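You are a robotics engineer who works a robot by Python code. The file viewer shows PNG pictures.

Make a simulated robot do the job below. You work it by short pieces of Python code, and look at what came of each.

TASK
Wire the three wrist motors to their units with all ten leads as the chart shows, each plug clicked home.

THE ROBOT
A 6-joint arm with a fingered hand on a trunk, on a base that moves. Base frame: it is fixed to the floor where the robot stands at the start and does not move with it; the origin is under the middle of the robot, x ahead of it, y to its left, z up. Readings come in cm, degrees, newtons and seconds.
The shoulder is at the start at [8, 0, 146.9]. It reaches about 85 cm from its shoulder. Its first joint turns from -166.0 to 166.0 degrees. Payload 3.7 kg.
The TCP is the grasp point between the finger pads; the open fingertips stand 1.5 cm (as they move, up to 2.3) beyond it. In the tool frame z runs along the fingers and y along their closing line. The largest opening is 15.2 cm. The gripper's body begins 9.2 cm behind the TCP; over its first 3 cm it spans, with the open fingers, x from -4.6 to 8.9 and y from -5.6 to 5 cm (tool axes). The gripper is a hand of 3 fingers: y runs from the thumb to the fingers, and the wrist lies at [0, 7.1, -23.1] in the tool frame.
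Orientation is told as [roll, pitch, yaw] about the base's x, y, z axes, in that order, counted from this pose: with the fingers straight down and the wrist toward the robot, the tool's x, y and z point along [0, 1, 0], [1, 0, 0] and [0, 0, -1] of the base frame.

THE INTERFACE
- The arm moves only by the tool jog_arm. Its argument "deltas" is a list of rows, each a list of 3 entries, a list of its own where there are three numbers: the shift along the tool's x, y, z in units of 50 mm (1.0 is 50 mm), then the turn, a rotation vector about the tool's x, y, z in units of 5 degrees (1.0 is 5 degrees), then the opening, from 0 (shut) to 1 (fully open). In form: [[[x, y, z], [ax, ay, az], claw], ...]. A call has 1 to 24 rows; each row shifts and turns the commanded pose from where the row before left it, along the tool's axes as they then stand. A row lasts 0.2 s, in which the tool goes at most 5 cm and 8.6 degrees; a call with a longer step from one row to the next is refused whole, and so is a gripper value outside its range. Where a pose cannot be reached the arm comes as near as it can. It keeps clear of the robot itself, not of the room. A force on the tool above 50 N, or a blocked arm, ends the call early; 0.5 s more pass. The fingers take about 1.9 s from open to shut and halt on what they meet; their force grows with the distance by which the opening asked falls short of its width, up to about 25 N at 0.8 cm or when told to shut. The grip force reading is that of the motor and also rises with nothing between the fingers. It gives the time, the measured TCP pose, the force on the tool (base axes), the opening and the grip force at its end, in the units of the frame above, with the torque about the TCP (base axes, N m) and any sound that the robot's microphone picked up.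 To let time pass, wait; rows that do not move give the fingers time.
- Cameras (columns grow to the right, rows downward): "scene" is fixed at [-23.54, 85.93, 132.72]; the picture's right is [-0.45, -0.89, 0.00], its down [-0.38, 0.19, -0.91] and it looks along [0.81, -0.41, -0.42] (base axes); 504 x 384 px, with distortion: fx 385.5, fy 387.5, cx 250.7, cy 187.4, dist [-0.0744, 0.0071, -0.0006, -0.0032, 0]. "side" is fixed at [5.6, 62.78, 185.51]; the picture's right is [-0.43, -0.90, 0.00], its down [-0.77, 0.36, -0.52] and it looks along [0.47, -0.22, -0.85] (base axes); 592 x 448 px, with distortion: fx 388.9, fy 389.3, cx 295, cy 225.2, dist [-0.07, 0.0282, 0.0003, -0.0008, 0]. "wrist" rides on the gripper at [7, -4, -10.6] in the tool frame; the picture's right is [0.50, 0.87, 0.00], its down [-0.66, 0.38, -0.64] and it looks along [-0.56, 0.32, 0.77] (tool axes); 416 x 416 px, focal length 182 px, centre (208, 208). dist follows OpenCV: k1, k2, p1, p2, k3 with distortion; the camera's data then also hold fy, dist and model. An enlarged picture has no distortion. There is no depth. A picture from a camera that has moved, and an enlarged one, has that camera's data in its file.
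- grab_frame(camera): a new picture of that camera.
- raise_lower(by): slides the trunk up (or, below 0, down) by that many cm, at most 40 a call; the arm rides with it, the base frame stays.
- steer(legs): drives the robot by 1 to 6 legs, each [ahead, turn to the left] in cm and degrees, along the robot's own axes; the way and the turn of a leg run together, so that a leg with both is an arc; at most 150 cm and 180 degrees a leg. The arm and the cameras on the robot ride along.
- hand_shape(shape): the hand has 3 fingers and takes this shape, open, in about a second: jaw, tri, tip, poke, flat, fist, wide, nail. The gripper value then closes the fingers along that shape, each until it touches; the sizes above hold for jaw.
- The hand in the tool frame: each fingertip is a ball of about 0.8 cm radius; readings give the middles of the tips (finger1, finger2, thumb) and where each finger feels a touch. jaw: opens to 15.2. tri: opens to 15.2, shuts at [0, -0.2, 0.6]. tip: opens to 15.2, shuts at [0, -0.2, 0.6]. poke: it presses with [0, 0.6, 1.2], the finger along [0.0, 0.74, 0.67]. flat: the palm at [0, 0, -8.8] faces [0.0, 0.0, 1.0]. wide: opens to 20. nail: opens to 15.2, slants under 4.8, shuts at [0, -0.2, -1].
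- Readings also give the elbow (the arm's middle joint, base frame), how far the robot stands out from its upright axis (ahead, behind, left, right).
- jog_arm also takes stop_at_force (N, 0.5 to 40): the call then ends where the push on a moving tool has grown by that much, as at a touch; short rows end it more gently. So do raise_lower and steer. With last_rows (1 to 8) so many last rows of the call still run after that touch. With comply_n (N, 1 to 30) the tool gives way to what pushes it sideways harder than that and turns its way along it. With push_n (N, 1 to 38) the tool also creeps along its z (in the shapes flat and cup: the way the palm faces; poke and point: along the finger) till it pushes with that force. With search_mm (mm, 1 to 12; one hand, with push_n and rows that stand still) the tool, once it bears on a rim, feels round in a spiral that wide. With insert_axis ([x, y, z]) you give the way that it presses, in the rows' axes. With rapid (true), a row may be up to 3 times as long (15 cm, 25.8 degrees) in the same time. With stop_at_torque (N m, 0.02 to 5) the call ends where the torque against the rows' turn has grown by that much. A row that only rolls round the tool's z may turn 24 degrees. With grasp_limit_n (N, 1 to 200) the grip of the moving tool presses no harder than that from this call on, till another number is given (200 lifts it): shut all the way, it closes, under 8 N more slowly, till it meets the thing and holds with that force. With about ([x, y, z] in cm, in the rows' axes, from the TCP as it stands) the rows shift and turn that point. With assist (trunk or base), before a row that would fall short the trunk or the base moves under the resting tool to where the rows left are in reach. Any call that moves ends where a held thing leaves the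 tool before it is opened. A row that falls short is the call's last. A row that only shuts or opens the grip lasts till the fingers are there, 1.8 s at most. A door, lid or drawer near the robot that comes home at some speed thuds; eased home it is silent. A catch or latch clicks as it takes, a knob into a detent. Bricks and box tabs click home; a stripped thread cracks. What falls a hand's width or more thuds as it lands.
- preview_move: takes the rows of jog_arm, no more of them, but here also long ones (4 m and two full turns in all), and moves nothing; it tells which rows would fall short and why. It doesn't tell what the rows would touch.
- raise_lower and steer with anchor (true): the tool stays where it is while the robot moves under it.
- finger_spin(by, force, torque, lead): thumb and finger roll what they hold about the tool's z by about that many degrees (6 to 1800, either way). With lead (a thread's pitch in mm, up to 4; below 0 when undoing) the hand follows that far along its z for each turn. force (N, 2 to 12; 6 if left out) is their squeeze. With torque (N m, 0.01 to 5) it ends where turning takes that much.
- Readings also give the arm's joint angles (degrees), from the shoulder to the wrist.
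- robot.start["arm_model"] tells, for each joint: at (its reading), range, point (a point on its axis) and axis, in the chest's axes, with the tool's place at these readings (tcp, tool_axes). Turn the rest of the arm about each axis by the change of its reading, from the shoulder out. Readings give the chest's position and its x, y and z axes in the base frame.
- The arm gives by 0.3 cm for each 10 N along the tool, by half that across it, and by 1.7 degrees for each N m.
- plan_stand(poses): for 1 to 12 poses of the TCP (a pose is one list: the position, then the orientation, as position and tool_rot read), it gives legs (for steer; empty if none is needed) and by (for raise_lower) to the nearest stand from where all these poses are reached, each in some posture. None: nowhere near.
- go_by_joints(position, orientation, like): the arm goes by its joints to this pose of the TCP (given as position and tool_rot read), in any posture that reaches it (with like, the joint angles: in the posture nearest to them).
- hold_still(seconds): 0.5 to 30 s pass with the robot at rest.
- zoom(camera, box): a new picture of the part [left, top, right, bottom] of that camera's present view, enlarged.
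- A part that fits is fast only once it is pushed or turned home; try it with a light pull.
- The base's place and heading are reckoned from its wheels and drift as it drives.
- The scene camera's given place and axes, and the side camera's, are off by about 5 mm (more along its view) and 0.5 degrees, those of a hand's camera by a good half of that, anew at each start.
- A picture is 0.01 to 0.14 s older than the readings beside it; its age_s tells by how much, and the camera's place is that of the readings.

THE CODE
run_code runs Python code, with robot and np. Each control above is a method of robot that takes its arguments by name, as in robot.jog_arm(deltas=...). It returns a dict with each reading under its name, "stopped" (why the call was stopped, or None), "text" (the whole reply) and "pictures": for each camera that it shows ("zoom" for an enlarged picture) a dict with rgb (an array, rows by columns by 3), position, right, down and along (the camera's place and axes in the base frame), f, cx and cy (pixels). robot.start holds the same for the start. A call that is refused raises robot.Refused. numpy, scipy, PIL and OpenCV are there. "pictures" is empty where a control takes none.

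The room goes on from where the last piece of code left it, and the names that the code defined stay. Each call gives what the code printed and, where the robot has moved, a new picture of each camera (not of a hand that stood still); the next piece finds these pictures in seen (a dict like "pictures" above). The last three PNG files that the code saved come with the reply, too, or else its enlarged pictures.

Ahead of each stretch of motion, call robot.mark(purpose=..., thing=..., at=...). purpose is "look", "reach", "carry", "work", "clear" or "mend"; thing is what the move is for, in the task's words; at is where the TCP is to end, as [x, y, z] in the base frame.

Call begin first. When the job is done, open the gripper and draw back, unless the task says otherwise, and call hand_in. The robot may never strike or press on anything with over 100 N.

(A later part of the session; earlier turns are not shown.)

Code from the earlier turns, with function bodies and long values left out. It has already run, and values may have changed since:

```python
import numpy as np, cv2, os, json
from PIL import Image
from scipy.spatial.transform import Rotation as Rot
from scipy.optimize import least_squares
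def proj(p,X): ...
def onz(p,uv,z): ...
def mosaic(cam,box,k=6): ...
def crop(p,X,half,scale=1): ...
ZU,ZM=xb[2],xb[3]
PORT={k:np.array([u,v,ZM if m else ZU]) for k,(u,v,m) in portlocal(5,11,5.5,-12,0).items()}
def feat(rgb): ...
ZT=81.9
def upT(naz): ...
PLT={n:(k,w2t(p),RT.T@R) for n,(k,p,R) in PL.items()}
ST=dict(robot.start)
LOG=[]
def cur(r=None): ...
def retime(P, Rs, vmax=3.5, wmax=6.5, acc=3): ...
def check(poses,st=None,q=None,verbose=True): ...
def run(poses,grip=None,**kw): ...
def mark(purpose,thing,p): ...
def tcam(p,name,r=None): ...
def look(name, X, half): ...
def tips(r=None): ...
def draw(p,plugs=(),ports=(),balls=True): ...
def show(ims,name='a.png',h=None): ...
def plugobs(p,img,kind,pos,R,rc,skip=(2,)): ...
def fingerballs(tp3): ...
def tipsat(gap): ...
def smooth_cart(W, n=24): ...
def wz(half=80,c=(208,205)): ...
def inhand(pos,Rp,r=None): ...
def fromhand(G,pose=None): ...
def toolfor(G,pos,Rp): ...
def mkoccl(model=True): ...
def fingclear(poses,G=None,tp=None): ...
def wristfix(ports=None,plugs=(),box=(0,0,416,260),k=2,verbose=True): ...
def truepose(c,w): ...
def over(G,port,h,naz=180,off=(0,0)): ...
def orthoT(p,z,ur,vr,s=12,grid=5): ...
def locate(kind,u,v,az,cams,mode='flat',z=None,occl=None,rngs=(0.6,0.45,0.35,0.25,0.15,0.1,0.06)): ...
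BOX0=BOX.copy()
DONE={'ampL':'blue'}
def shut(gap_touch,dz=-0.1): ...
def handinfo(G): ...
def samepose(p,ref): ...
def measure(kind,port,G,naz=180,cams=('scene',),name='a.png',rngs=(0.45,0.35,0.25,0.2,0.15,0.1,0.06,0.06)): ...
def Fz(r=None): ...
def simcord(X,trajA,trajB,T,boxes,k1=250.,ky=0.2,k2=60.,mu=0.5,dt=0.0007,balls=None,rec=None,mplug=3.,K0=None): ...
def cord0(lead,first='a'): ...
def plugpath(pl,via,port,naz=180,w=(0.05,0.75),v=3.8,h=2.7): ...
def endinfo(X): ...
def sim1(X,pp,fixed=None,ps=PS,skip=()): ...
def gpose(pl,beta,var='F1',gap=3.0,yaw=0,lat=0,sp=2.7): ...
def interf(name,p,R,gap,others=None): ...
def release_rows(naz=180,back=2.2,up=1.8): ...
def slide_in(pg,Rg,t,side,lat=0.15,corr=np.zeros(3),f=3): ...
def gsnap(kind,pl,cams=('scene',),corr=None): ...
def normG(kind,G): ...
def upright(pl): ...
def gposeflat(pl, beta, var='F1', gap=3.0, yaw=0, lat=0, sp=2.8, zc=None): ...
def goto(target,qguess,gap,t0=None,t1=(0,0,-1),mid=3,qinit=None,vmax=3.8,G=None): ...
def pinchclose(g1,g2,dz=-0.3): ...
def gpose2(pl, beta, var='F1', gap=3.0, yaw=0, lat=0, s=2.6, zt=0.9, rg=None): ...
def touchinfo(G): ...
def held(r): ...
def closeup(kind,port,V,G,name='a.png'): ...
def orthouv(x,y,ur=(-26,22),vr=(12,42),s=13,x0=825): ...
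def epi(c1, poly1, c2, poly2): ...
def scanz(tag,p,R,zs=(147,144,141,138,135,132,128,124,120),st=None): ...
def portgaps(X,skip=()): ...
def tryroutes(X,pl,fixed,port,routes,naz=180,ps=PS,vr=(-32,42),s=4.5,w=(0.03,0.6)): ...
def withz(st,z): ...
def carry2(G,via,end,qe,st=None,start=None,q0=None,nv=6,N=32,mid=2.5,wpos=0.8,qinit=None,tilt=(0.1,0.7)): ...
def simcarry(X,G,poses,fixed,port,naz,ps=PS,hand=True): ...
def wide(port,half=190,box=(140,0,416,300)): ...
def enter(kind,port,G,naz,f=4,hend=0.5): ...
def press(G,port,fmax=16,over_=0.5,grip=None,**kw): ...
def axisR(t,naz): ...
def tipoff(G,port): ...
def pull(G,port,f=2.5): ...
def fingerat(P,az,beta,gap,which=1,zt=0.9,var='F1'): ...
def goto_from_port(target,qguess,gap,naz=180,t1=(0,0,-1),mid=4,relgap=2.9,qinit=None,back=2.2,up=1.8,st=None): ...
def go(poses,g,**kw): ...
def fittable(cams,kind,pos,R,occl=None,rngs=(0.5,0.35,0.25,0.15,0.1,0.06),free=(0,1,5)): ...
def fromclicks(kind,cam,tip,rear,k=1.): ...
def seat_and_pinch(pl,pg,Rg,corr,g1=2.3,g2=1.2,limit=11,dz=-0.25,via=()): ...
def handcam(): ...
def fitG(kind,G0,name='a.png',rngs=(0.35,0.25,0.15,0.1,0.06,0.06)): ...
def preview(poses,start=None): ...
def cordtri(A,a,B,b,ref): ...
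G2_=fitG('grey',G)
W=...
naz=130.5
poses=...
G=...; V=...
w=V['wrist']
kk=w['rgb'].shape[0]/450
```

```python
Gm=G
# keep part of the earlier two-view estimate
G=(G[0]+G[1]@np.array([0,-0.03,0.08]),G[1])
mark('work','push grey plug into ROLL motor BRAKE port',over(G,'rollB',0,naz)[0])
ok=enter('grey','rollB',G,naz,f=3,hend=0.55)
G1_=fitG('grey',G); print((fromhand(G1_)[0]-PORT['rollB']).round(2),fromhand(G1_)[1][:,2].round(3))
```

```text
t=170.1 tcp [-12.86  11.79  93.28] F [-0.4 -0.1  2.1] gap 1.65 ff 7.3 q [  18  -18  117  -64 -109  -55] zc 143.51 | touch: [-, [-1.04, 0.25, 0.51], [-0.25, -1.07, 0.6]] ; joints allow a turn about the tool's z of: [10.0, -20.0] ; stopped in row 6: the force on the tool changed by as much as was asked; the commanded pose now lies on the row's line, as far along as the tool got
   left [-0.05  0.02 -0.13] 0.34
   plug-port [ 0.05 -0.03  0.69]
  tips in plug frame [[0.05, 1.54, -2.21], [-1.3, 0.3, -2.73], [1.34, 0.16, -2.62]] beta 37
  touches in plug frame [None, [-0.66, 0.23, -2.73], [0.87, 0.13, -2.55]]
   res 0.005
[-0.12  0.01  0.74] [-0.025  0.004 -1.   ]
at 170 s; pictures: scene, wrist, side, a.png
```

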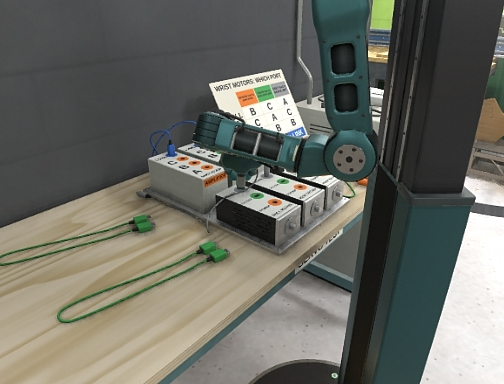

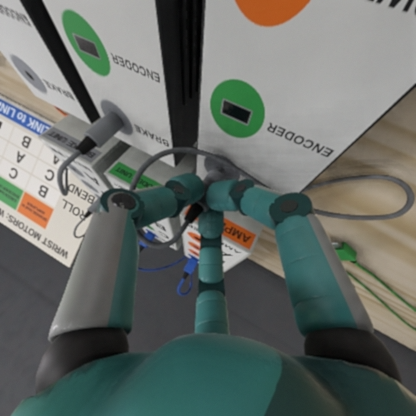

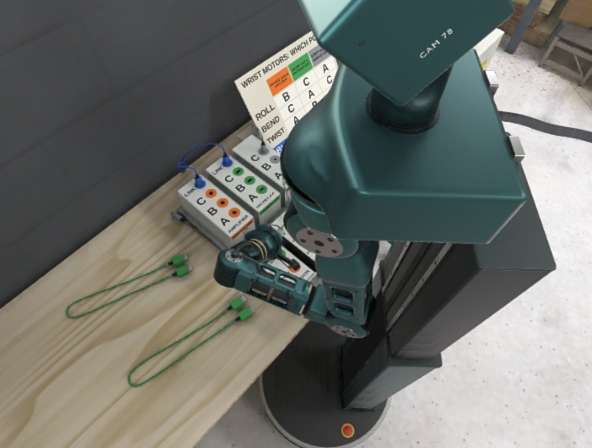

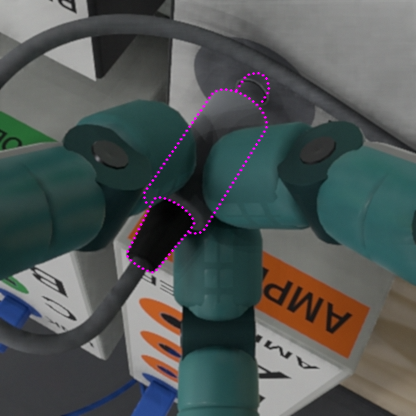

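```python
def centric(G,t=-2.45,n=0.0,z=0.45):
    c=(np.array([0,0,z])-G[0])@G[1]; return (G[0]+G[1]@(c-np.array([0,n,t])),G[1]),c
G=G1_; pos,Rp=fromhand(G); Gc,c=centric(G); print(c.round(2))
tg=toolfor(Gc,pos,Rp); p,R=cur(); print((tg[0]-p).round(2))
poses=[(p+[0,0,0.08],R)]*2+[(p+(tg[0]-p)*a+[0,0,0.08*(1-a)],R) for a in(0.5,1)]+[tg]*5
r=run(poses,grip=np.array([2.8]*5+[0]*4)/15.2,grasp_limit_n=20); print(r['fingertips'])
G=fitG('grey',Gc); print((fromhand(G)[0]-PORT['rollB']).round(2),fromhand(G)[1][:,2].round(3))
```

```text
[ 0.08  0.86 -2.27]
[ 0.61 -0.61  0.16]
t=173.7 tcp [-12.56  11.41  93.56] F [-3.8  3.9  0.5] gap 1.14 ff 20.2 q [  20  -17  117  -64 -108  -57] zc 143.34 | mean force: [-1.77, 0.47, 0.18] ; touch: [[0.65, 0.33, 1.32], [-1.05, 0.37, 0.61], [-0.18, -1.01, 0.62]] ; joints allow a turn about the tool's z of: [10.0, -20.0]
   left [ 0.32 -0.22 -0.12] 0.45
[[0.78, 0.45, 0.42], [-1.14, 0.67, 0.64], [-0.06, -1.38, 0.59]]
  tips in plug frame [[-1.2, -0.88, -0.22], [-2.28, -2.45, -0.58], [-0.02, -2.29, -1.06]] beta 31
  touches in plug frame [[-0.98, -1.45, 0.47], [-1.99, -2.47, -0.69], [-0.39, -2.27, -0.93]]
   res 0.007
[-2.24  0.53  2.27] [ 0.221  0.071 -0.973]
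at 174 s; pictures: scene, wrist, side, a.png
```

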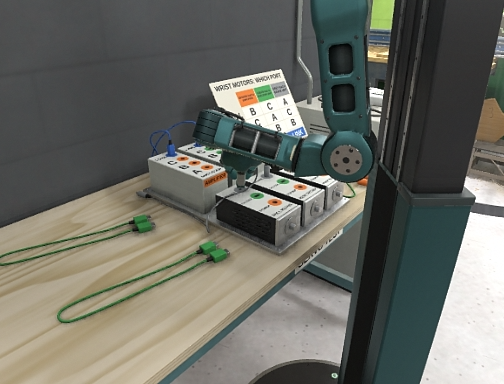

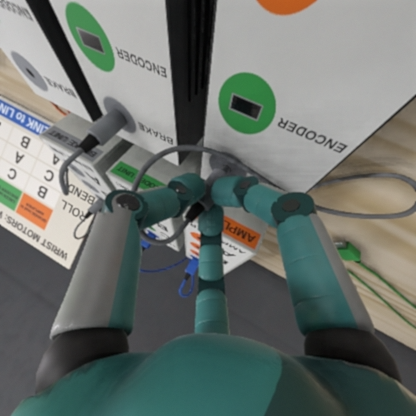

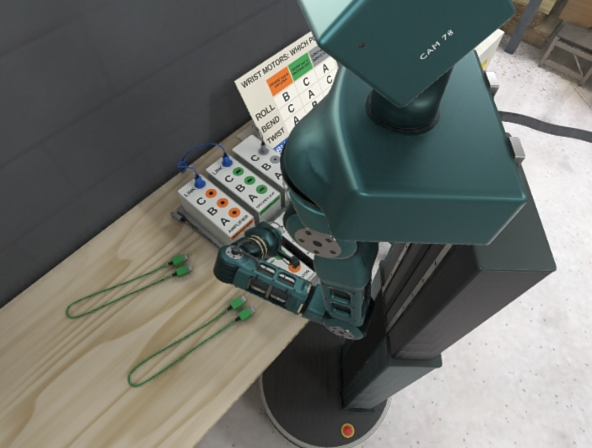

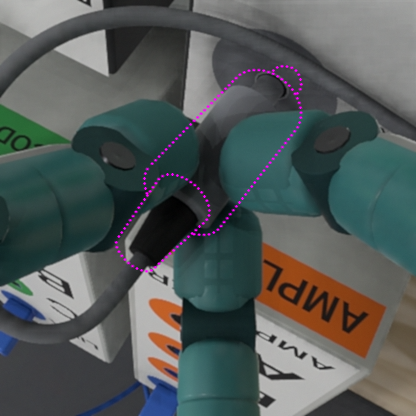

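```python
def inport(kind,port,naz,h0=0.7,tilt0=(0,0),cams=('scene',),rngs=(0.5,0.35,0.25,0.15,0.1,0.06)):
    V={}; X=PORT[port]+[0,0,2.5]
    for cm in cams: V[cm]=crop(look(cm,X,6),X,110,2)
    w=wz(62); c,wc=wristfix(); pt_,Rt_=truepose(c,wc); V['wrist']=samepose(w,wc)
    def pose(x):
        R=Rot.from_rotvec([x[1],x[2],0]).as_matrix()@upT(naz); return PORT[port]-R[:,2]*x[0]+[x[3],x[4],0],R
    x=np.array([h0,*np.radians(tilt0),0,0]); F={k:feat(p['rgb']) for k,p in V.items()}; oc=mkoccl()
    for rc in rngs:
        pos,R=pose(x); O=[]
        for k,p in V.items():
            for X,T,N,W_ in plugobs(p,F[k],kind,pos,R,rc,skip=()):
                ok=~oc(p,X) if len(X) else np.ones(0,bool); O.append((p,(X[ok]-pos)@R,T[ok],N[ok],W_[ok]))
        def rr(y):
            p2,R2=pose(y); return np.concatenate([((proj(p,L@R2.T+p2)-T)*N).sum(1)*W_ for p,L,T,N,W_ in O if len(L)]+[y[3:]*1.5,(y[:3]-x[:3])*0.02])
        f=least_squares(rr,x,loss='cauchy',f_scale=max(0.015,rc*0.2)); x=f.x
    pos,R=pose(x); print('  h %.2f tilt'%x[0],np.degrees(x[1:3]).round(1),'off',x[3:].round(2),'top leans',(-R[:2,2]).round(2),'res %.3f'%np.median(np.abs(f.fun)),'true-reading',(pt_-cur()[0]).round(2))
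    show([draw(p,[(kind,pos,R)],[port],False) for p in V.values()],h=450)
    return pos,R,pt_-cur()[0]
pos,Rp,corr=inport('grey','rollB',naz)
print((tips()+corr-PORT['rollB']).round(2)); p,R=cur(); print((np.array(ST['touch'])@R.T+p+corr-PORT['rollB']).round(2))
G=normG('grey',inhand(pos-corr,Rp)); handinfo(G); touchinfo(G)
```

```text
cam fix [ 0.04 -0.13 -0.15 -0.03 -0.36  0.11] res 0.005 n 314
  h 0.97 tilt [4.7 1.8] off [ 0. -0.] top leans [ 0.03 -0.08] res 0.007 true-reading [ 0.08 -0.12 -0.08]
[[-0.79  0.68  2.74]
 [ 0.98  0.4   3.49]
 [-0.71 -1.19  3.49]]
[[-0.36  0.19  2.1 ]
 [ 0.78  0.16  3.55]
 [-0.46 -0.9   3.43]]
  tips in plug frame [[0.05, 1.26, -1.68], [-1.11, -0.07, -2.51], [1.21, -0.13, -2.58]] beta 39
  touches in plug frame [[0.07, 0.55, -1.1], [-0.8, -0.11, -2.58], [0.83, -0.08, -2.51]]
at 174 s; pictures: a.png
```

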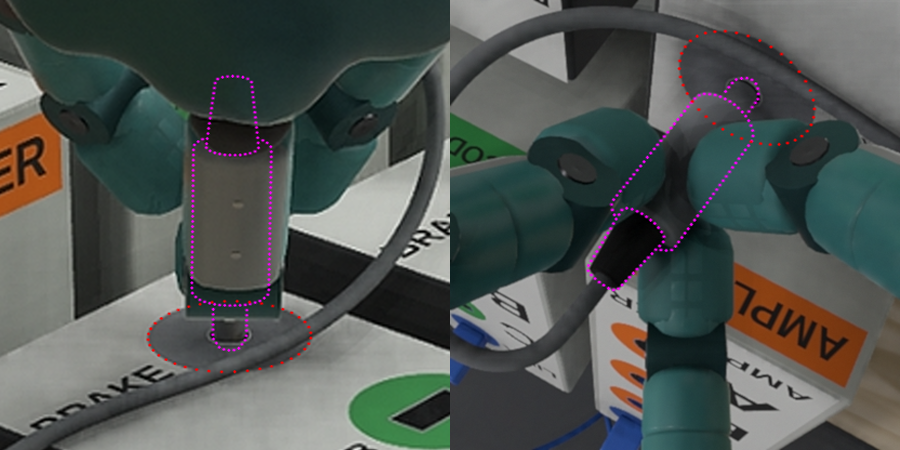

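```python
p,R=cur(); d=np.array([-0.1,0.25,0])
poses=[(p+np.array([0.16,-0.11,0])+d*0.4+[0,0,-0.05],R),(p+d*0.8+[0,0,-0.12],R),(p+d+[0,0,-0.22],R),(p+d+[0,0,-0.34],R),(p+d+[0,0,-0.46],R)]
r=run(poses); print(r['fingertips'])
pos,Rp,corr=inport('grey','rollB',naz,h0=0.65); G=normG('grey',inhand(pos-corr,Rp)); handinfo(G); touchinfo(G)
```

```text
t=175.2 tcp [-12.46  11.49  93.21] F [-3.6  2.6  3.9] gap 1.03 ff 20.0 q [  20  -17  116  -64 -108  -55] zc 143.34 | touch: [[0.43, 0.19, 1.15], [-1.07, 0.33, 0.59], [-0.21, -0.98, 0.61]] ; joints allow a turn about the tool's z of: [10.0, -20.0]
   left [-0.2   0.17 -0.11] 0.22
[[0.53, 0.35, 0.27], [-1.18, 0.71, 0.75], [-0.06, -1.38, 0.59]]
cam fix [ 0.04 -0.09 -0.1  -0.1  -0.41  0.21] res 0.005 n 298
  h 0.64 tilt [4.2 5.5] off [-0.   -0.01] top leans [ 0.1  -0.07] res 0.003 true-reading [ 0.09 -0.05 -0.02]
  tips in plug frame [[0.04, 1.26, -1.96], [-1.16, 0.03, -2.54], [1.21, -0.05, -2.56]] beta 42
  touches in plug frame [[0.06, 0.54, -1.41], [-0.76, 0.05, -2.7], [0.79, 0.01, -2.52]]
at 175 s; pictures: scene, wrist, side, a.png
```

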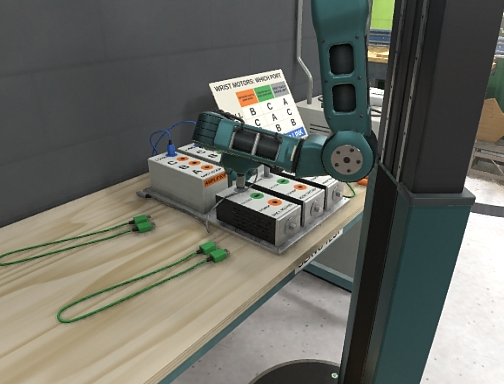

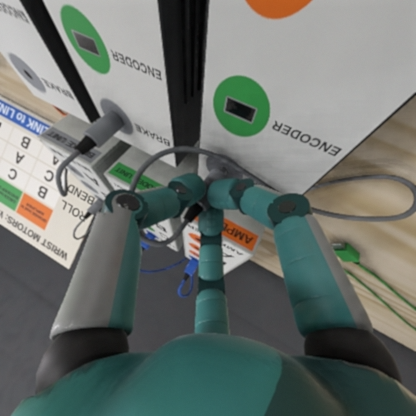

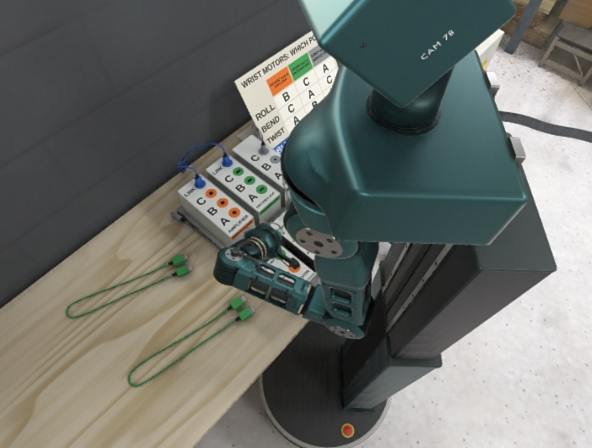

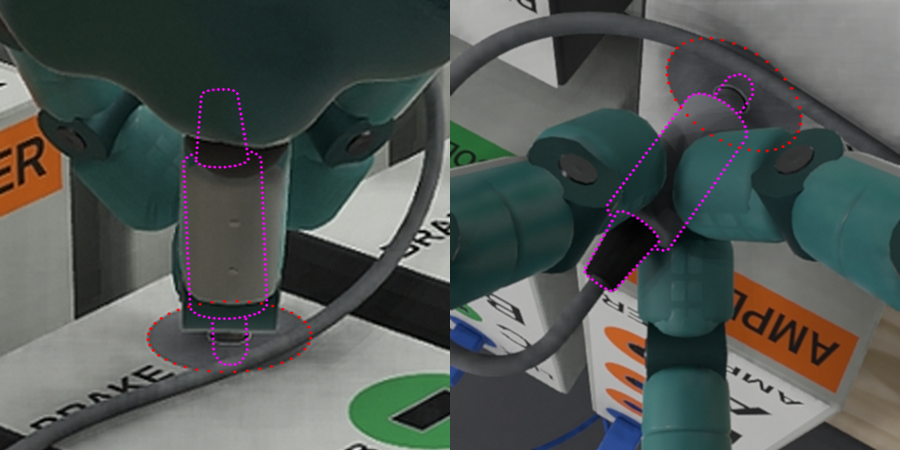

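```python
p,R=cur(); d=np.array([-0.38,0.30,0])
poses=[(p+d*0.5,R),(p+d+[0,0,-0.05],R)]+[(p+d*(1+0.05*i)+[0,0,-0.05-0.2*i],R) for i in range(1,6)]
r=run(poses,stop_at_force=12); print(r['fingertips'])
pos,Rp,corr=inport('grey','rollB',naz,h0=0.1); G=normG('grey',inhand(pos-corr,Rp)); handinfo(G); touchinfo(G)
```

```text
t=177.1 tcp [-12.85  11.68  92.48] F [-2.  -0.5 11. ] gap 1.06 ff 20.0 q [  18  -18  115  -64 -109  -52] zc 143.49 | touch: [[0.27, 0.14, 1.26], [-0.98, 0.32, 0.65], [-0.25, -0.93, 0.57]] ; joints allow a turn about the tool's z of: [20.0, -20.0] ; heard: snap
   left [-0.09  0.18 -0.32] 0.77
[[0.53, 0.35, 0.27], [-1.19, 0.67, 0.59], [-0.06, -1.38, 0.59]]
cam fix [ 0.04 -0.13 -0.21 -0.08 -0.3   0.18] res 0.005 n 306
  h -0.02 tilt [-0.4 -0.2] off [ 0. -0.] top leans [-0.    0.01] res 0.003 true-reading [ 0.07 -0.1  -0.15]
  tips in plug frame [[0.17, 1.29, -1.9], [-0.98, 0.06, -2.46], [1.35, -0.06, -2.37]] beta 35
  touches in plug frame [[0.16, 0.45, -1.28], [-0.58, 0.01, -2.39], [0.87, 0.02, -2.38]]
at 177 s; pictures: scene, wrist, side, a.png
```

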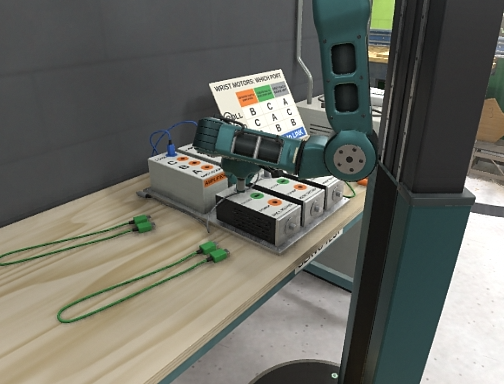

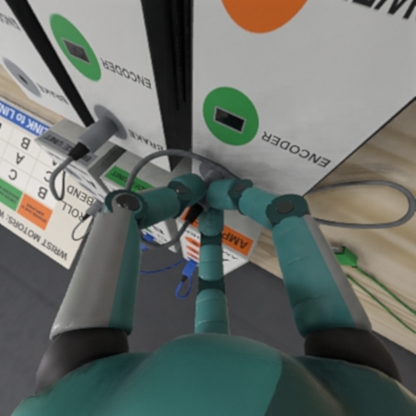

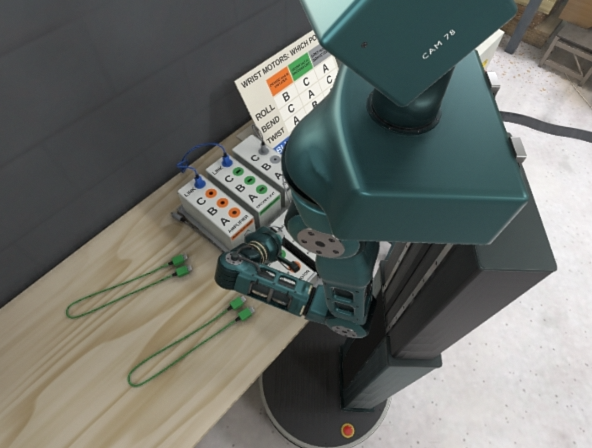

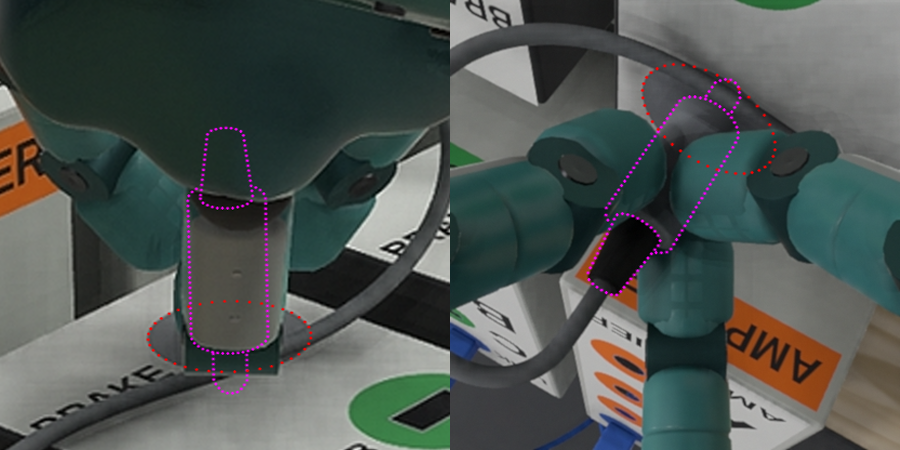

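```python
mark('work','light pull on grey plug in ROLL BRAKE port',cur()[0]+[0,0,0.3])
r=pull(G,'rollB'); DONE['rollB']='grey'
X=PLT['Y1b'][1]; sc=look('scene',X+[-6,0,0],14); sd=look('side',X+[-6,0,0],14)
show([draw(crop(sc,X+[-5,0,0],190,500/380),[PLT['Y1b']],[],False),draw(crop(sd,X+[-5,0,0],150,500/300),[PLT['Y1b']],[],False)],h=560)
```

```text
t=179.4 tcp [-12.72  11.77  93.43] F [-1.1 -0.2 -0.3] gap 0.98 ff 20.4 q [  19  -17  117  -64 -109  -55] zc 143.45 | touch: [[0.42, 0.05, 1.16], [-1.03, 0.26, 0.68], [-0.19, -0.95, 0.61]] ; joints allow a turn about the tool's z of: [10.0, -20.0]
   left [-0.13 -0.09  0.42] 0.9
   plug-port [0.03 0.21 1.06]
at 179 s; pictures: scene, wrist, side, a.png
```

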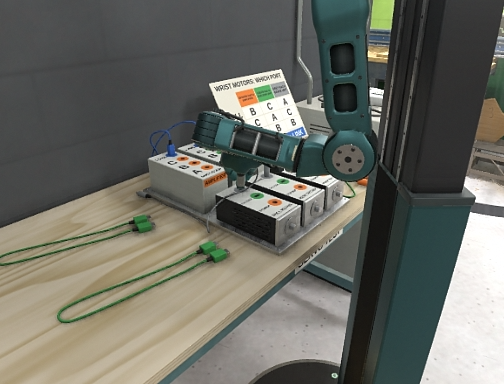

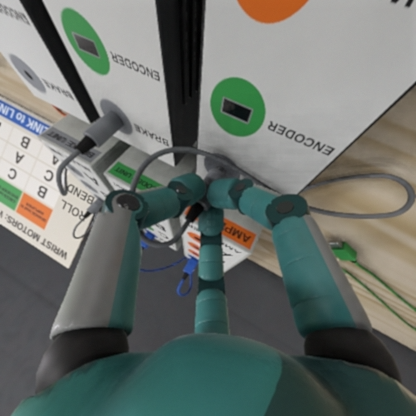

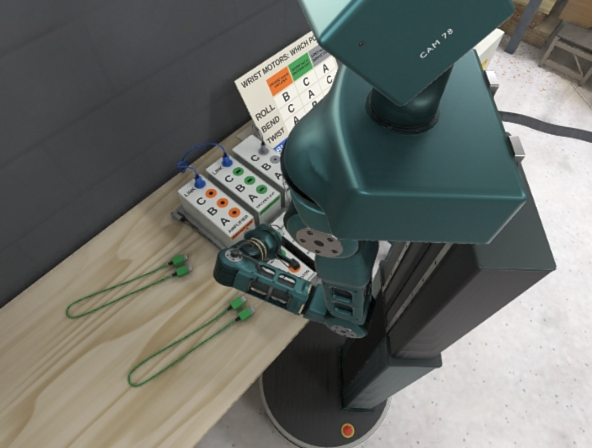

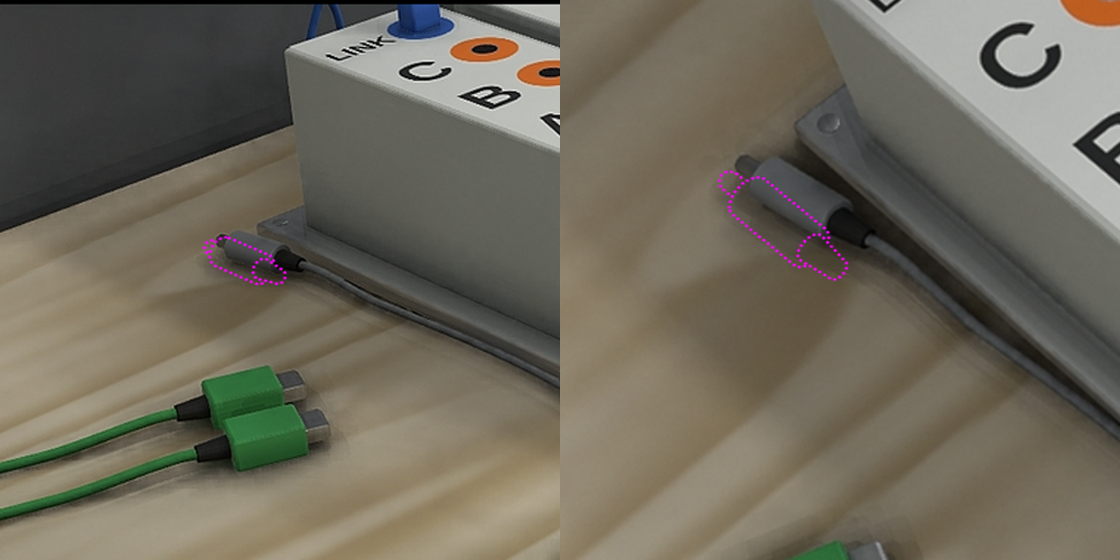

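```python
pos,Rp,corr=inport('grey','rollB',naz,h0=0.7,rngs=(0.7,0.5,0.35,0.25,0.15,0.1,0.06)); print(LOG[-1]['text'][-300:])
a=np.array(Image.open('a.png')); w=wz(45,(212,190)); show([a,w['rgb']],h=520)
```

```text
cam fix [ 0.06 -0.07 -0.14 -0.01 -0.45  0.12] res 0.005 n 307
  h 0.71 tilt [0.2 1.7] off [-0.    0.01] top leans [ 0.03 -0.  ] res 0.004 true-reading [ 0.11 -0.04 -0.05]
llow a turn about the tool's z of: [10.0, -20.0]
trunk travel left (down, up): [-79.5, 4.5]
robot x, y, heading: [25.18, 38.21, 61.8]
stands out: [32.3, 26.8, 30.4, 30.4]
chest position: [25.0, 38.31, 143.45]
chest axes: [[0.4682, 0.8836, 0.0001], [-0.8836, 0.4682, -0.0001], [-0.0002, -0.0001, 1.0]]
at 179 s; pictures: a.png
```

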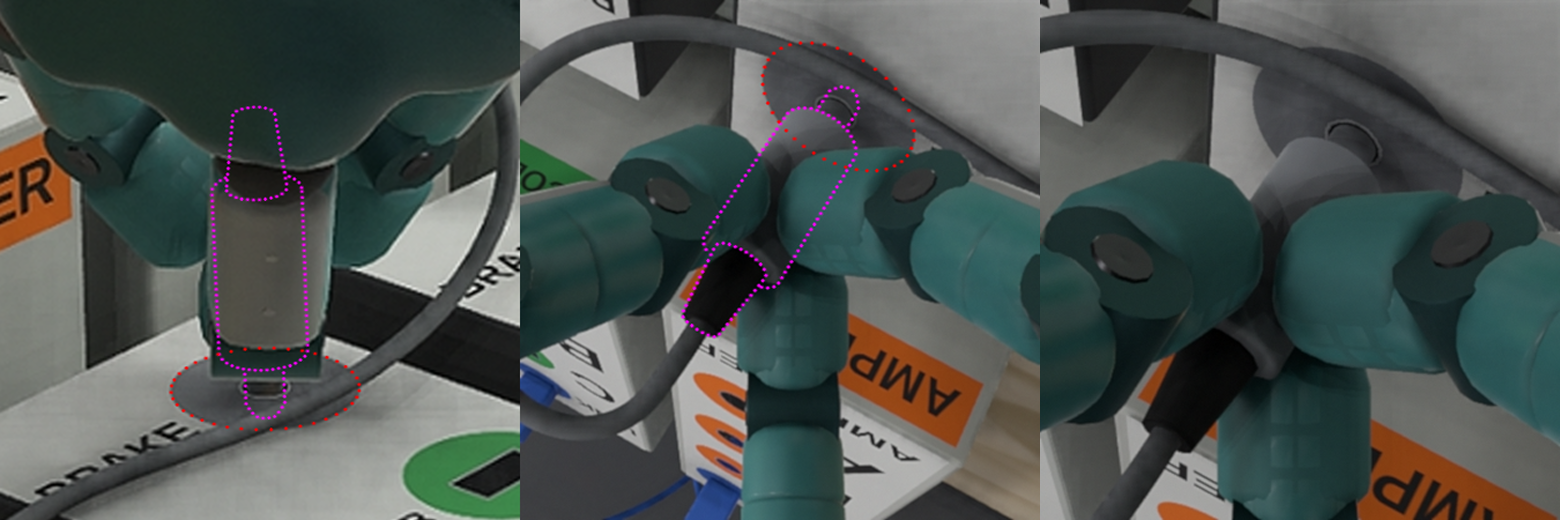

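```python
DONE.pop('rollB'); G=normG('grey',inhand(pos-corr,Rp)); handinfo(G); touchinfo(G)
p,R=cur(); mark('mend','lift the freed grey plug clear of the ROLL BRAKE port',p+[0,0,0.8])
r=run([(p+[-0.04,0,0.3],R),(p+[-0.08,0,0.62],R),(p+[-0.08,0,0.8],R)]); print(r['fingertips'])
Gm,V=measure('grey','rollB',G,naz); Gm=normG('grey',Gm); handinfo(Gm); touchinfo(Gm); print(tipoff(Gm,'rollB').round(2),tipoff(G,'rollB').round(2))
```

```text
tips in plug frame [[-0.05, 1.26, -2.11], [-1.13, 0.16, -2.78], [1.2, 0.01, -2.66]] beta 36
  touches in plug frame [[0.16, 0.64, -1.6], [-0.71, 0.03, -2.72], [0.76, 0.1, -2.61]]
t=180.5 tcp [-12.81  11.76  94.26] F [-0.  -0.3 -0.1] gap 0.89 ff 19.7 q [  18  -17  119  -64 -110  -57] zc 143.44 | touch: [[0.35, 0.13, 1.18], [-0.94, 0.23, 0.63], [-0.16, -1.07, 0.57]] ; joints allow a turn about the tool's z of: [10.0, -20.0] ; heard: pop
   left [ 0.01  0.01 -0.03] 0.1
[[0.46, 0.38, 0.4], [-1.19, 0.67, 0.59], [-0.06, -1.38, 0.59]]
cam fix [ 0.01 -0.07 -0.09 -0.1  -0.45  0.07] res 0.005 n 331
  fit moved [-0.12  0.    0.03] [  1.4  -0.3 -21.7] res 0.005
  true-reading [ 0.06 -0.07  0.  ] plug-port [0.   0.06 1.56] tilt/yaw [-0.6  0.  20.9]
  tips in plug frame [[0.05, 1.3, -2.17], [-1.04, 0.17, -2.79], [1.3, 0.05, -2.7]] beta 34
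  touches in plug frame [[0.16, 0.67, -1.64], [-0.53, 0.13, -2.73], [0.98, 0.13, -2.69]]
[0.   0.04 0.41] [-0.21  0.05  0.44]
at 180 s; pictures: scene, wrist, side, a.png
```

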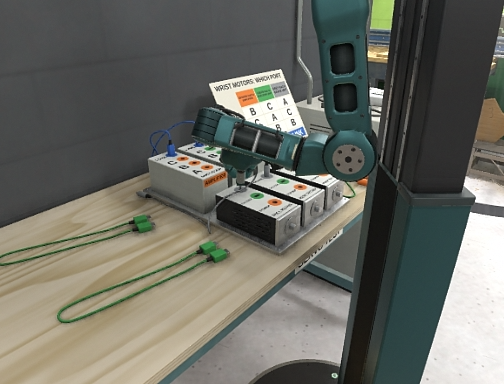

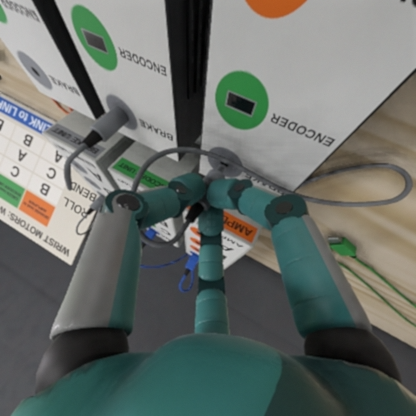

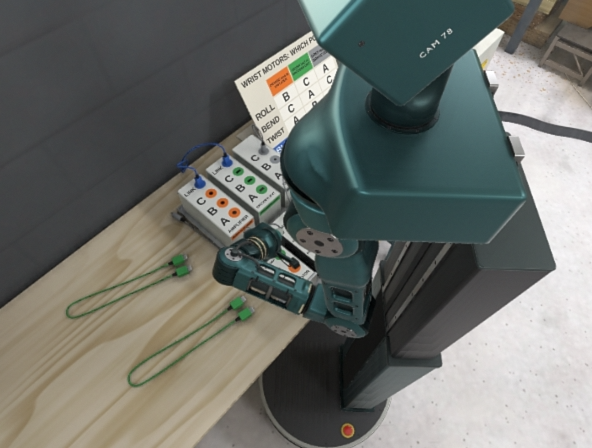

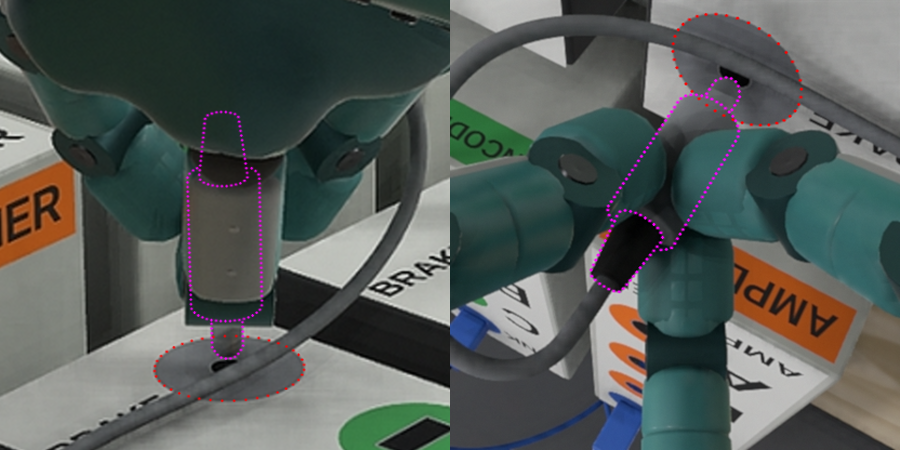

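```python
w=V['wrist']; kk=w['rgb'].shape[0]/450
for uv in[(700,38),(735,57),(765,75),(800,97)]: print((onz(w,(np.array(uv)-[450,0])*kk,ZM+0.27)-PORT['rollB']).round(2))
for l in LOG:
    if 'heard' in l['text']: print(l['time'],l['force'],l['text'].split('heard')[1][:30].strip())
G=Gm
mark('work','press grey plug home in ROLL motor BRAKE port',over(G,'rollB',0,naz)[0])
if enter('grey','rollB',G,naz,f=3,hend=0.55):
    p,R=cur(); d=np.array([-0.1,0.1,0])
    r=run([(p+d*i/7+[0,0,-0.2*i],R) for i in range(1,8)],stop_at_force=13); print(r['fingertips'])
    pos,Rp,corr=inport('grey','rollB',naz,h0=0.0); G=normG('grey',inhand(pos-corr,Rp)); handinfo(G); touchinfo(G)
```

```text
[-0.89 -0.93  0.27]
[-0.83 -0.02  0.27]
[-0.72  0.77  0.27]
[-0.57  1.7   0.27]
27.6 [-2.0, 0.8, 11.8] : snap
49.8 [-1.1, -0.6, 9.7] : snap
63.0 [-0.3, 0.2, 0.1] : thud
stopped in row 11: the
92.7 [-3.7, 0.6, 12.7] : snap
137.9 [-2.8, 0.9, 10.0] : snap
177.1 [-1.7, -1.2, 11.0] : snap
180.5 [0.1, -0.3, -0.1] : pop
t=182.4 tcp [-12.9   11.64  93.49] F [-0.1 -0.5  0.1] gap 0.89 ff 19.4 q [  19  -18  118  -63 -109  -56] zc 143.44 | touch: [[0.25, 0.14, 1.23], [-0.99, 0.23, 0.69], [-0.14, -1.02, 0.5]] ; joints allow a turn about the tool's z of: [10.0, -20.0] ; stopped in row 6: the force on the tool changed by as much as was asked; the commanded pose now lies on the row's line, as far along as the tool got
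   left [ 0.09  0.04 -0.23] 0.39
   plug-port [-0.11 -0.04  0.78]
t=184.3 tcp [-12.93  11.72  92.49] F [ 0.7 -0.9 10. ] gap 1.05 ff 20.6 q [  18  -18  116  -63 -108  -53] zc 143.45 | touch: [[0.38, 0.15, 1.3], [-1.0, 0.25, 0.59], [-0.24, -0.99, 0.54]] ; joints allow a turn about the tool's z of: [20.0, -20.0] ; heard: snap
   left [-0.07  0.02 -0.4 ] 0.8
[[0.46, 0.38, 0.4], [-1.19, 0.67, 0.59], [-0.06, -1.38, 0.59]]
cam fix [-0.   -0.15 -0.09 -0.06 -0.41  0.08] res 0.005 n 298
  h -0.01 tilt [-1.1 -1.9] off [0. 0.] top leans [-0.03  0.02] res 0.003 true-reading [ 0.04 -0.14 -0.01]
  tips in plug frame [[0.14, 1.2, -2.0], [-0.94, 0.05, -2.58], [1.4, -0.05, -2.52]] beta 33
  touches in plug frame [[0.26, 0.55, -1.34], [-0.48, -0.0, -2.59], [0.97, 0.02, -2.55]]
at 184 s; pictures: scene, wrist, side, a.png
```

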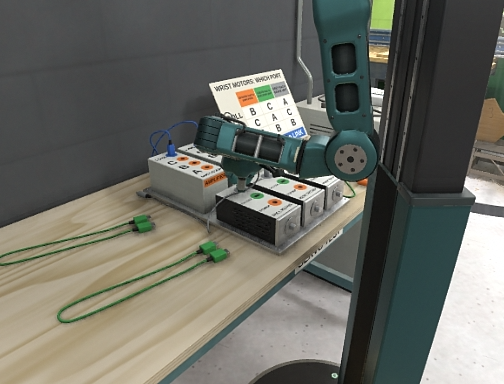

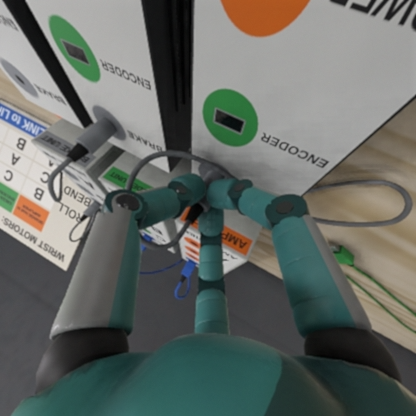

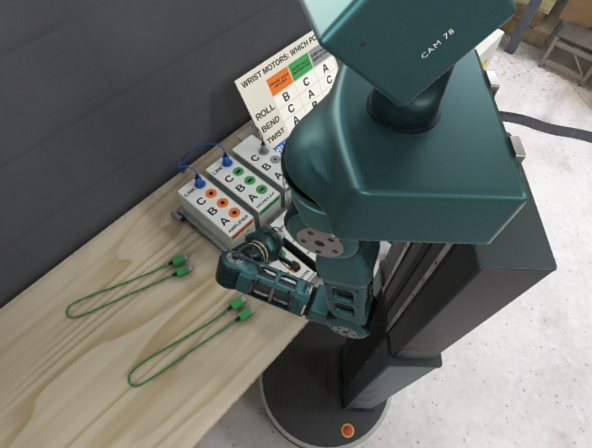

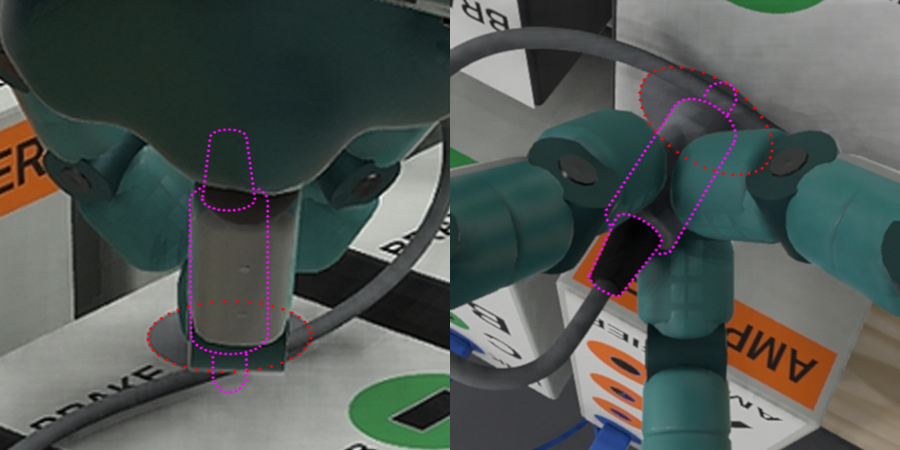

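```python
for i,l in enumerate(LOG):
    if 'snap' in l['text']:
        for m in LOG[i+1:i+3]: print(l['time'],m['time'],m['force'],round(m['position'][2]-l['position'][2],2),m['stopped'])
p,R=cur(); mark('work','light pull on grey plug in ROLL BRAKE port',p+[0,0,0.2])
r=run([(p+[0,0,z],R) for z in(0.2,0.4,0.55)]); print(cur()[0]-p)
pos,Rp,corr=inport('grey','rollB',naz,h0=0.0)
```

```text
27.6 29.1 [-0.8, -0.3, 6.0] 0.04 None
27.6 30.6 [-1.0, -0.4, -1.3] 0.03 None
49.8 51.3 [-0.4, -0.5, -2.7] -0.03 None
49.8 56.2 [-0.1, -0.1, 0.6] -9.91 None
92.7 94.2 [0.4, -0.2, -8.4] 0.27 None
92.7 100.9 [0.1, 0.0, -0.4] -0.67 None
137.9 139.4 [-0.9, 0.9, 0.5] 0.05 None
137.9 140.7 [-1.0, 0.6, 0.6] 0.15 stopped in row 4: the force on the tool changed by as much as was asked; the commanded pose now lies on the row's line, as far along as the tool got
177.1 179.4 [-0.9, -0.6, -0.3] 0.95 None
177.1 180.5 [0.1, -0.3, -0.1] 1.78 None
t=185.4 tcp [-12.98  11.76  92.65] F [1.2 0.1 1.3] gap 1.02 ff 19.7 q [  19  -18  116  -63 -108  -54] zc 143.44 | touch: [[0.24, 0.05, 1.1], [-1.0, 0.28, 0.58], [-0.17, -0.92, 0.59]] ; joints allow a turn about the tool's z of: [10.0, -20.0]
   left [ 0.05 -0.04  0.39] 0.79
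[-0.04824042  0.04090064  0.16      ]
cam fix [ 0.01 -0.13 -0.12 -0.11 -0.32  0.16] res 0.006 n 298
  h -0.03 tilt [-0.7 -1.2] off [-0.  0.] top leans [-0.02  0.01] res 0.003 true-reading [ 0.05 -0.11 -0.05]
at 185 s; pictures: scene, wrist, side, a.png
```

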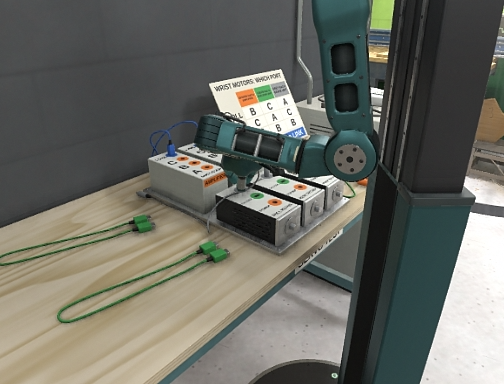

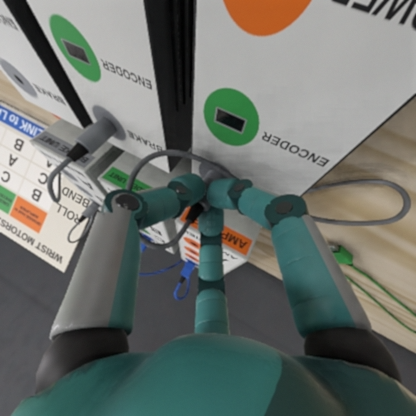

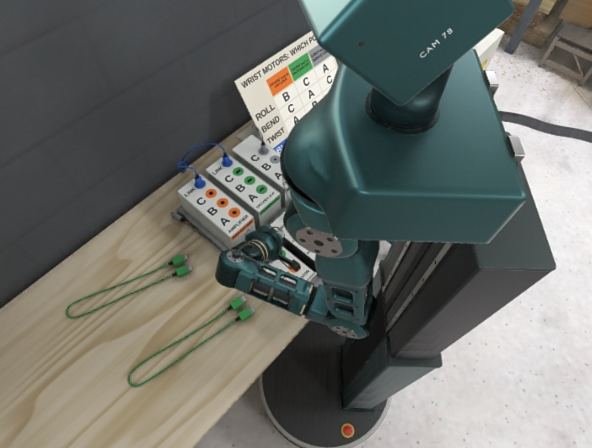

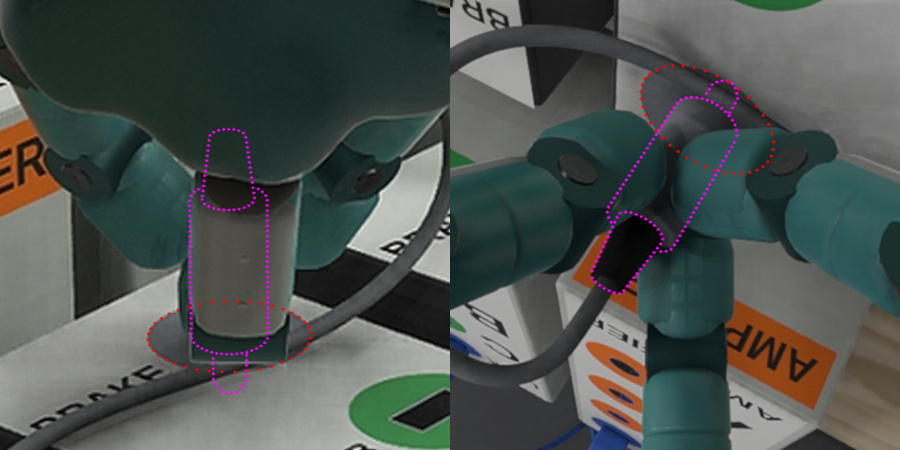

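```python
def pull(G,port,f=2.8,k=16.5):
    p,R=cur(); F=Fz(); d=(F+f)/k; n=max(2,int(np.ceil(d/0.25)))
    r=run([(p+[0,0,d*(i+1)/n],R) for i in range(n)]); print('   pull %.1f N, hand rose %.2f of %.2f'%(-Fz(),cur()[0][2]-p[2],d)); return r
r=pull(G,'rollB')
pos,Rp,corr=inport('grey','rollB',naz,h0=0.0); a=np.array(Image.open('a.png'))
pl,ims=locate('grey',19.3,20.6,8,[sc,sd]); show([a]+ims,h=400)
```

```text
t=186.3 tcp [-12.98  11.77  92.69] F [ 1.2 -0.9 -5.5] gap 1.02 ff 19.4 q [  19  -18  116  -63 -108  -54] zc 143.55 | touch: [[0.29, 0.1, 1.16], [-0.95, 0.31, 0.53], [-0.24, -1.01, 0.53]] ; joints allow a turn about the tool's z of: [10.0, -20.0]
   left [-0.   -0.01  0.21] 0.2
   pull 5.5 N, hand rose 0.04 of 0.25
cam fix [ 0.15 -0.13 -0.22 -0.13 -0.28  0.04] res 0.006 n 299
  h -0.04 tilt [-0.8 -1. ] off [-0.  0.] top leans [-0.02  0.01] res 0.003 true-reading [ 0.18 -0.13 -0.15]
grey [19.53 20.76 82.63] az 9.5 pitch 0.0 roll 0.0 res 0.008
at 186 s; pictures: scene, wrist, side, a.png
```

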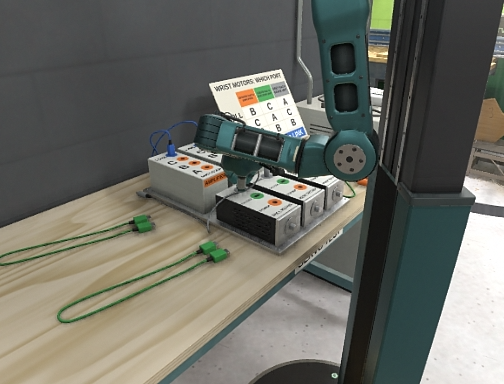

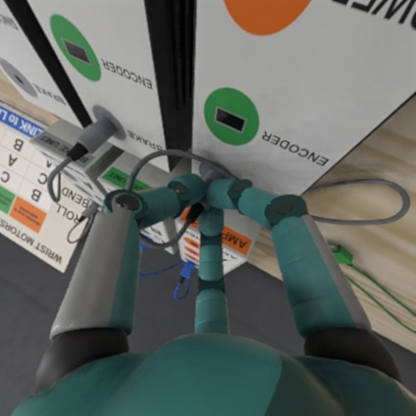

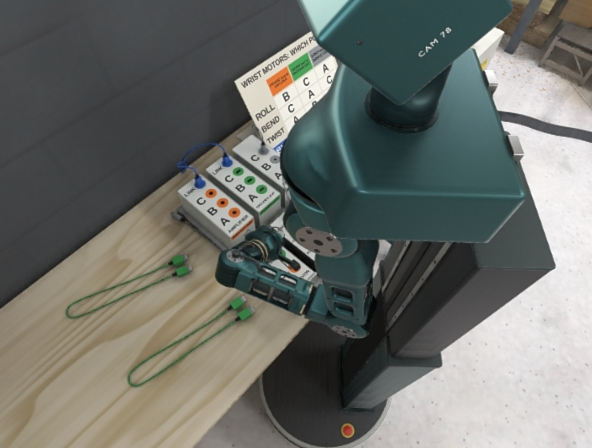

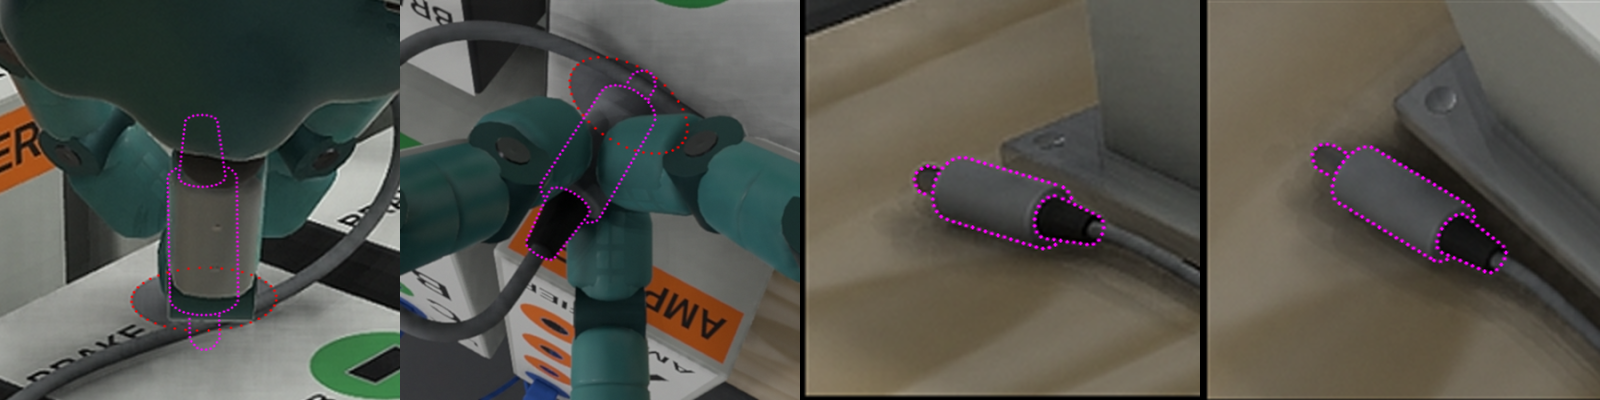

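```python
DONE['rollB']='grey'; PLT['Y1b']=pl
SD=tcam(mosaic('side',[60,150,300,400]),'side'); SC=tcam(mosaic('scene',[110,165,260,270]),'scene'); WR=tcam(mosaic('wrist',[250,100,416,330],k=3),'wrist')
show([orthoT(x,ZT+0.25,(-24,26),(12,36),s=18) for x in (SD,SC,WR)]); print(BOX0.round(1))
```

```text
[[ -34.2   32.   -60.5  130.    60.    81.9]
 [ -31.    20.   -15.5   19.2   81.9   82.9]
 [  31.5   60.  -200.   200.     0.   250. ]
 [ -15.    40.  -135.   -71.     0.    98. ]
 [  -5.2   17.9    8.4   17.2   81.9   92.9]
 [ -30.5   -9.1    8.4   17.2   81.9   89.9]
 [  -5.2   17.9   -2.6    6.2   81.9   92.9]
 [ -30.5   -9.1   -2.6    6.2   81.9   89.9]
 [  -5.2   17.9  -13.6   -4.8   81.9   92.9]
 [ -30.5   -9.1  -13.6   -4.8   81.9   89.9]]
at 186 s; pictures: a.png
```

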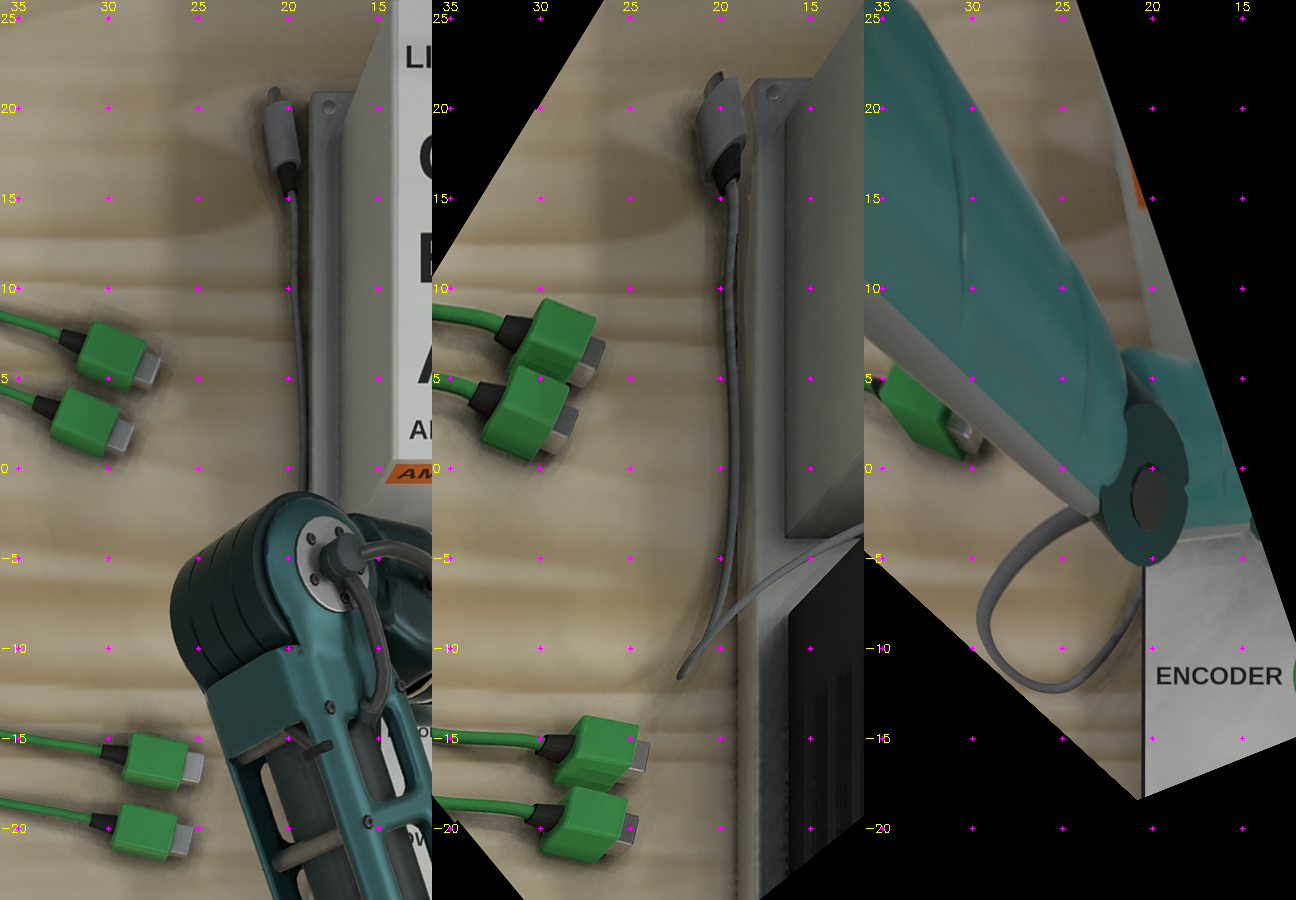

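```python
print(tipsat(2.0).round(2)); print(fingerballs(tipsat(2.0))[:12].round(1))
```

```text
[[ 1.58  0.91  0.56]
 [-1.58  0.91  0.56]
 [ 0.   -1.83  0.56]]
[[ 1.8  1.   0.4  1. ]
 [ 2.1  1.2 -0.   1. ]
 [ 2.5  1.4 -0.4  1. ]
 [ 2.8  1.6 -0.8  1. ]
 [ 3.1  1.8 -1.2  1.2]
 [ 3.6  2.1 -2.3  1. ]
 [ 4.1  2.3 -3.4  1. ]
 [ 4.5  2.6 -4.5  1.2]
 [ 4.3  2.5 -5.8  1.2]
 [ 4.1  2.4 -7.   1.2]
 [ 3.9  2.2 -8.3  1.2]
 [ 3.6  2.1 -9.5  1.2]]
at 186 s; pictures: none, as the robot has not moved
```

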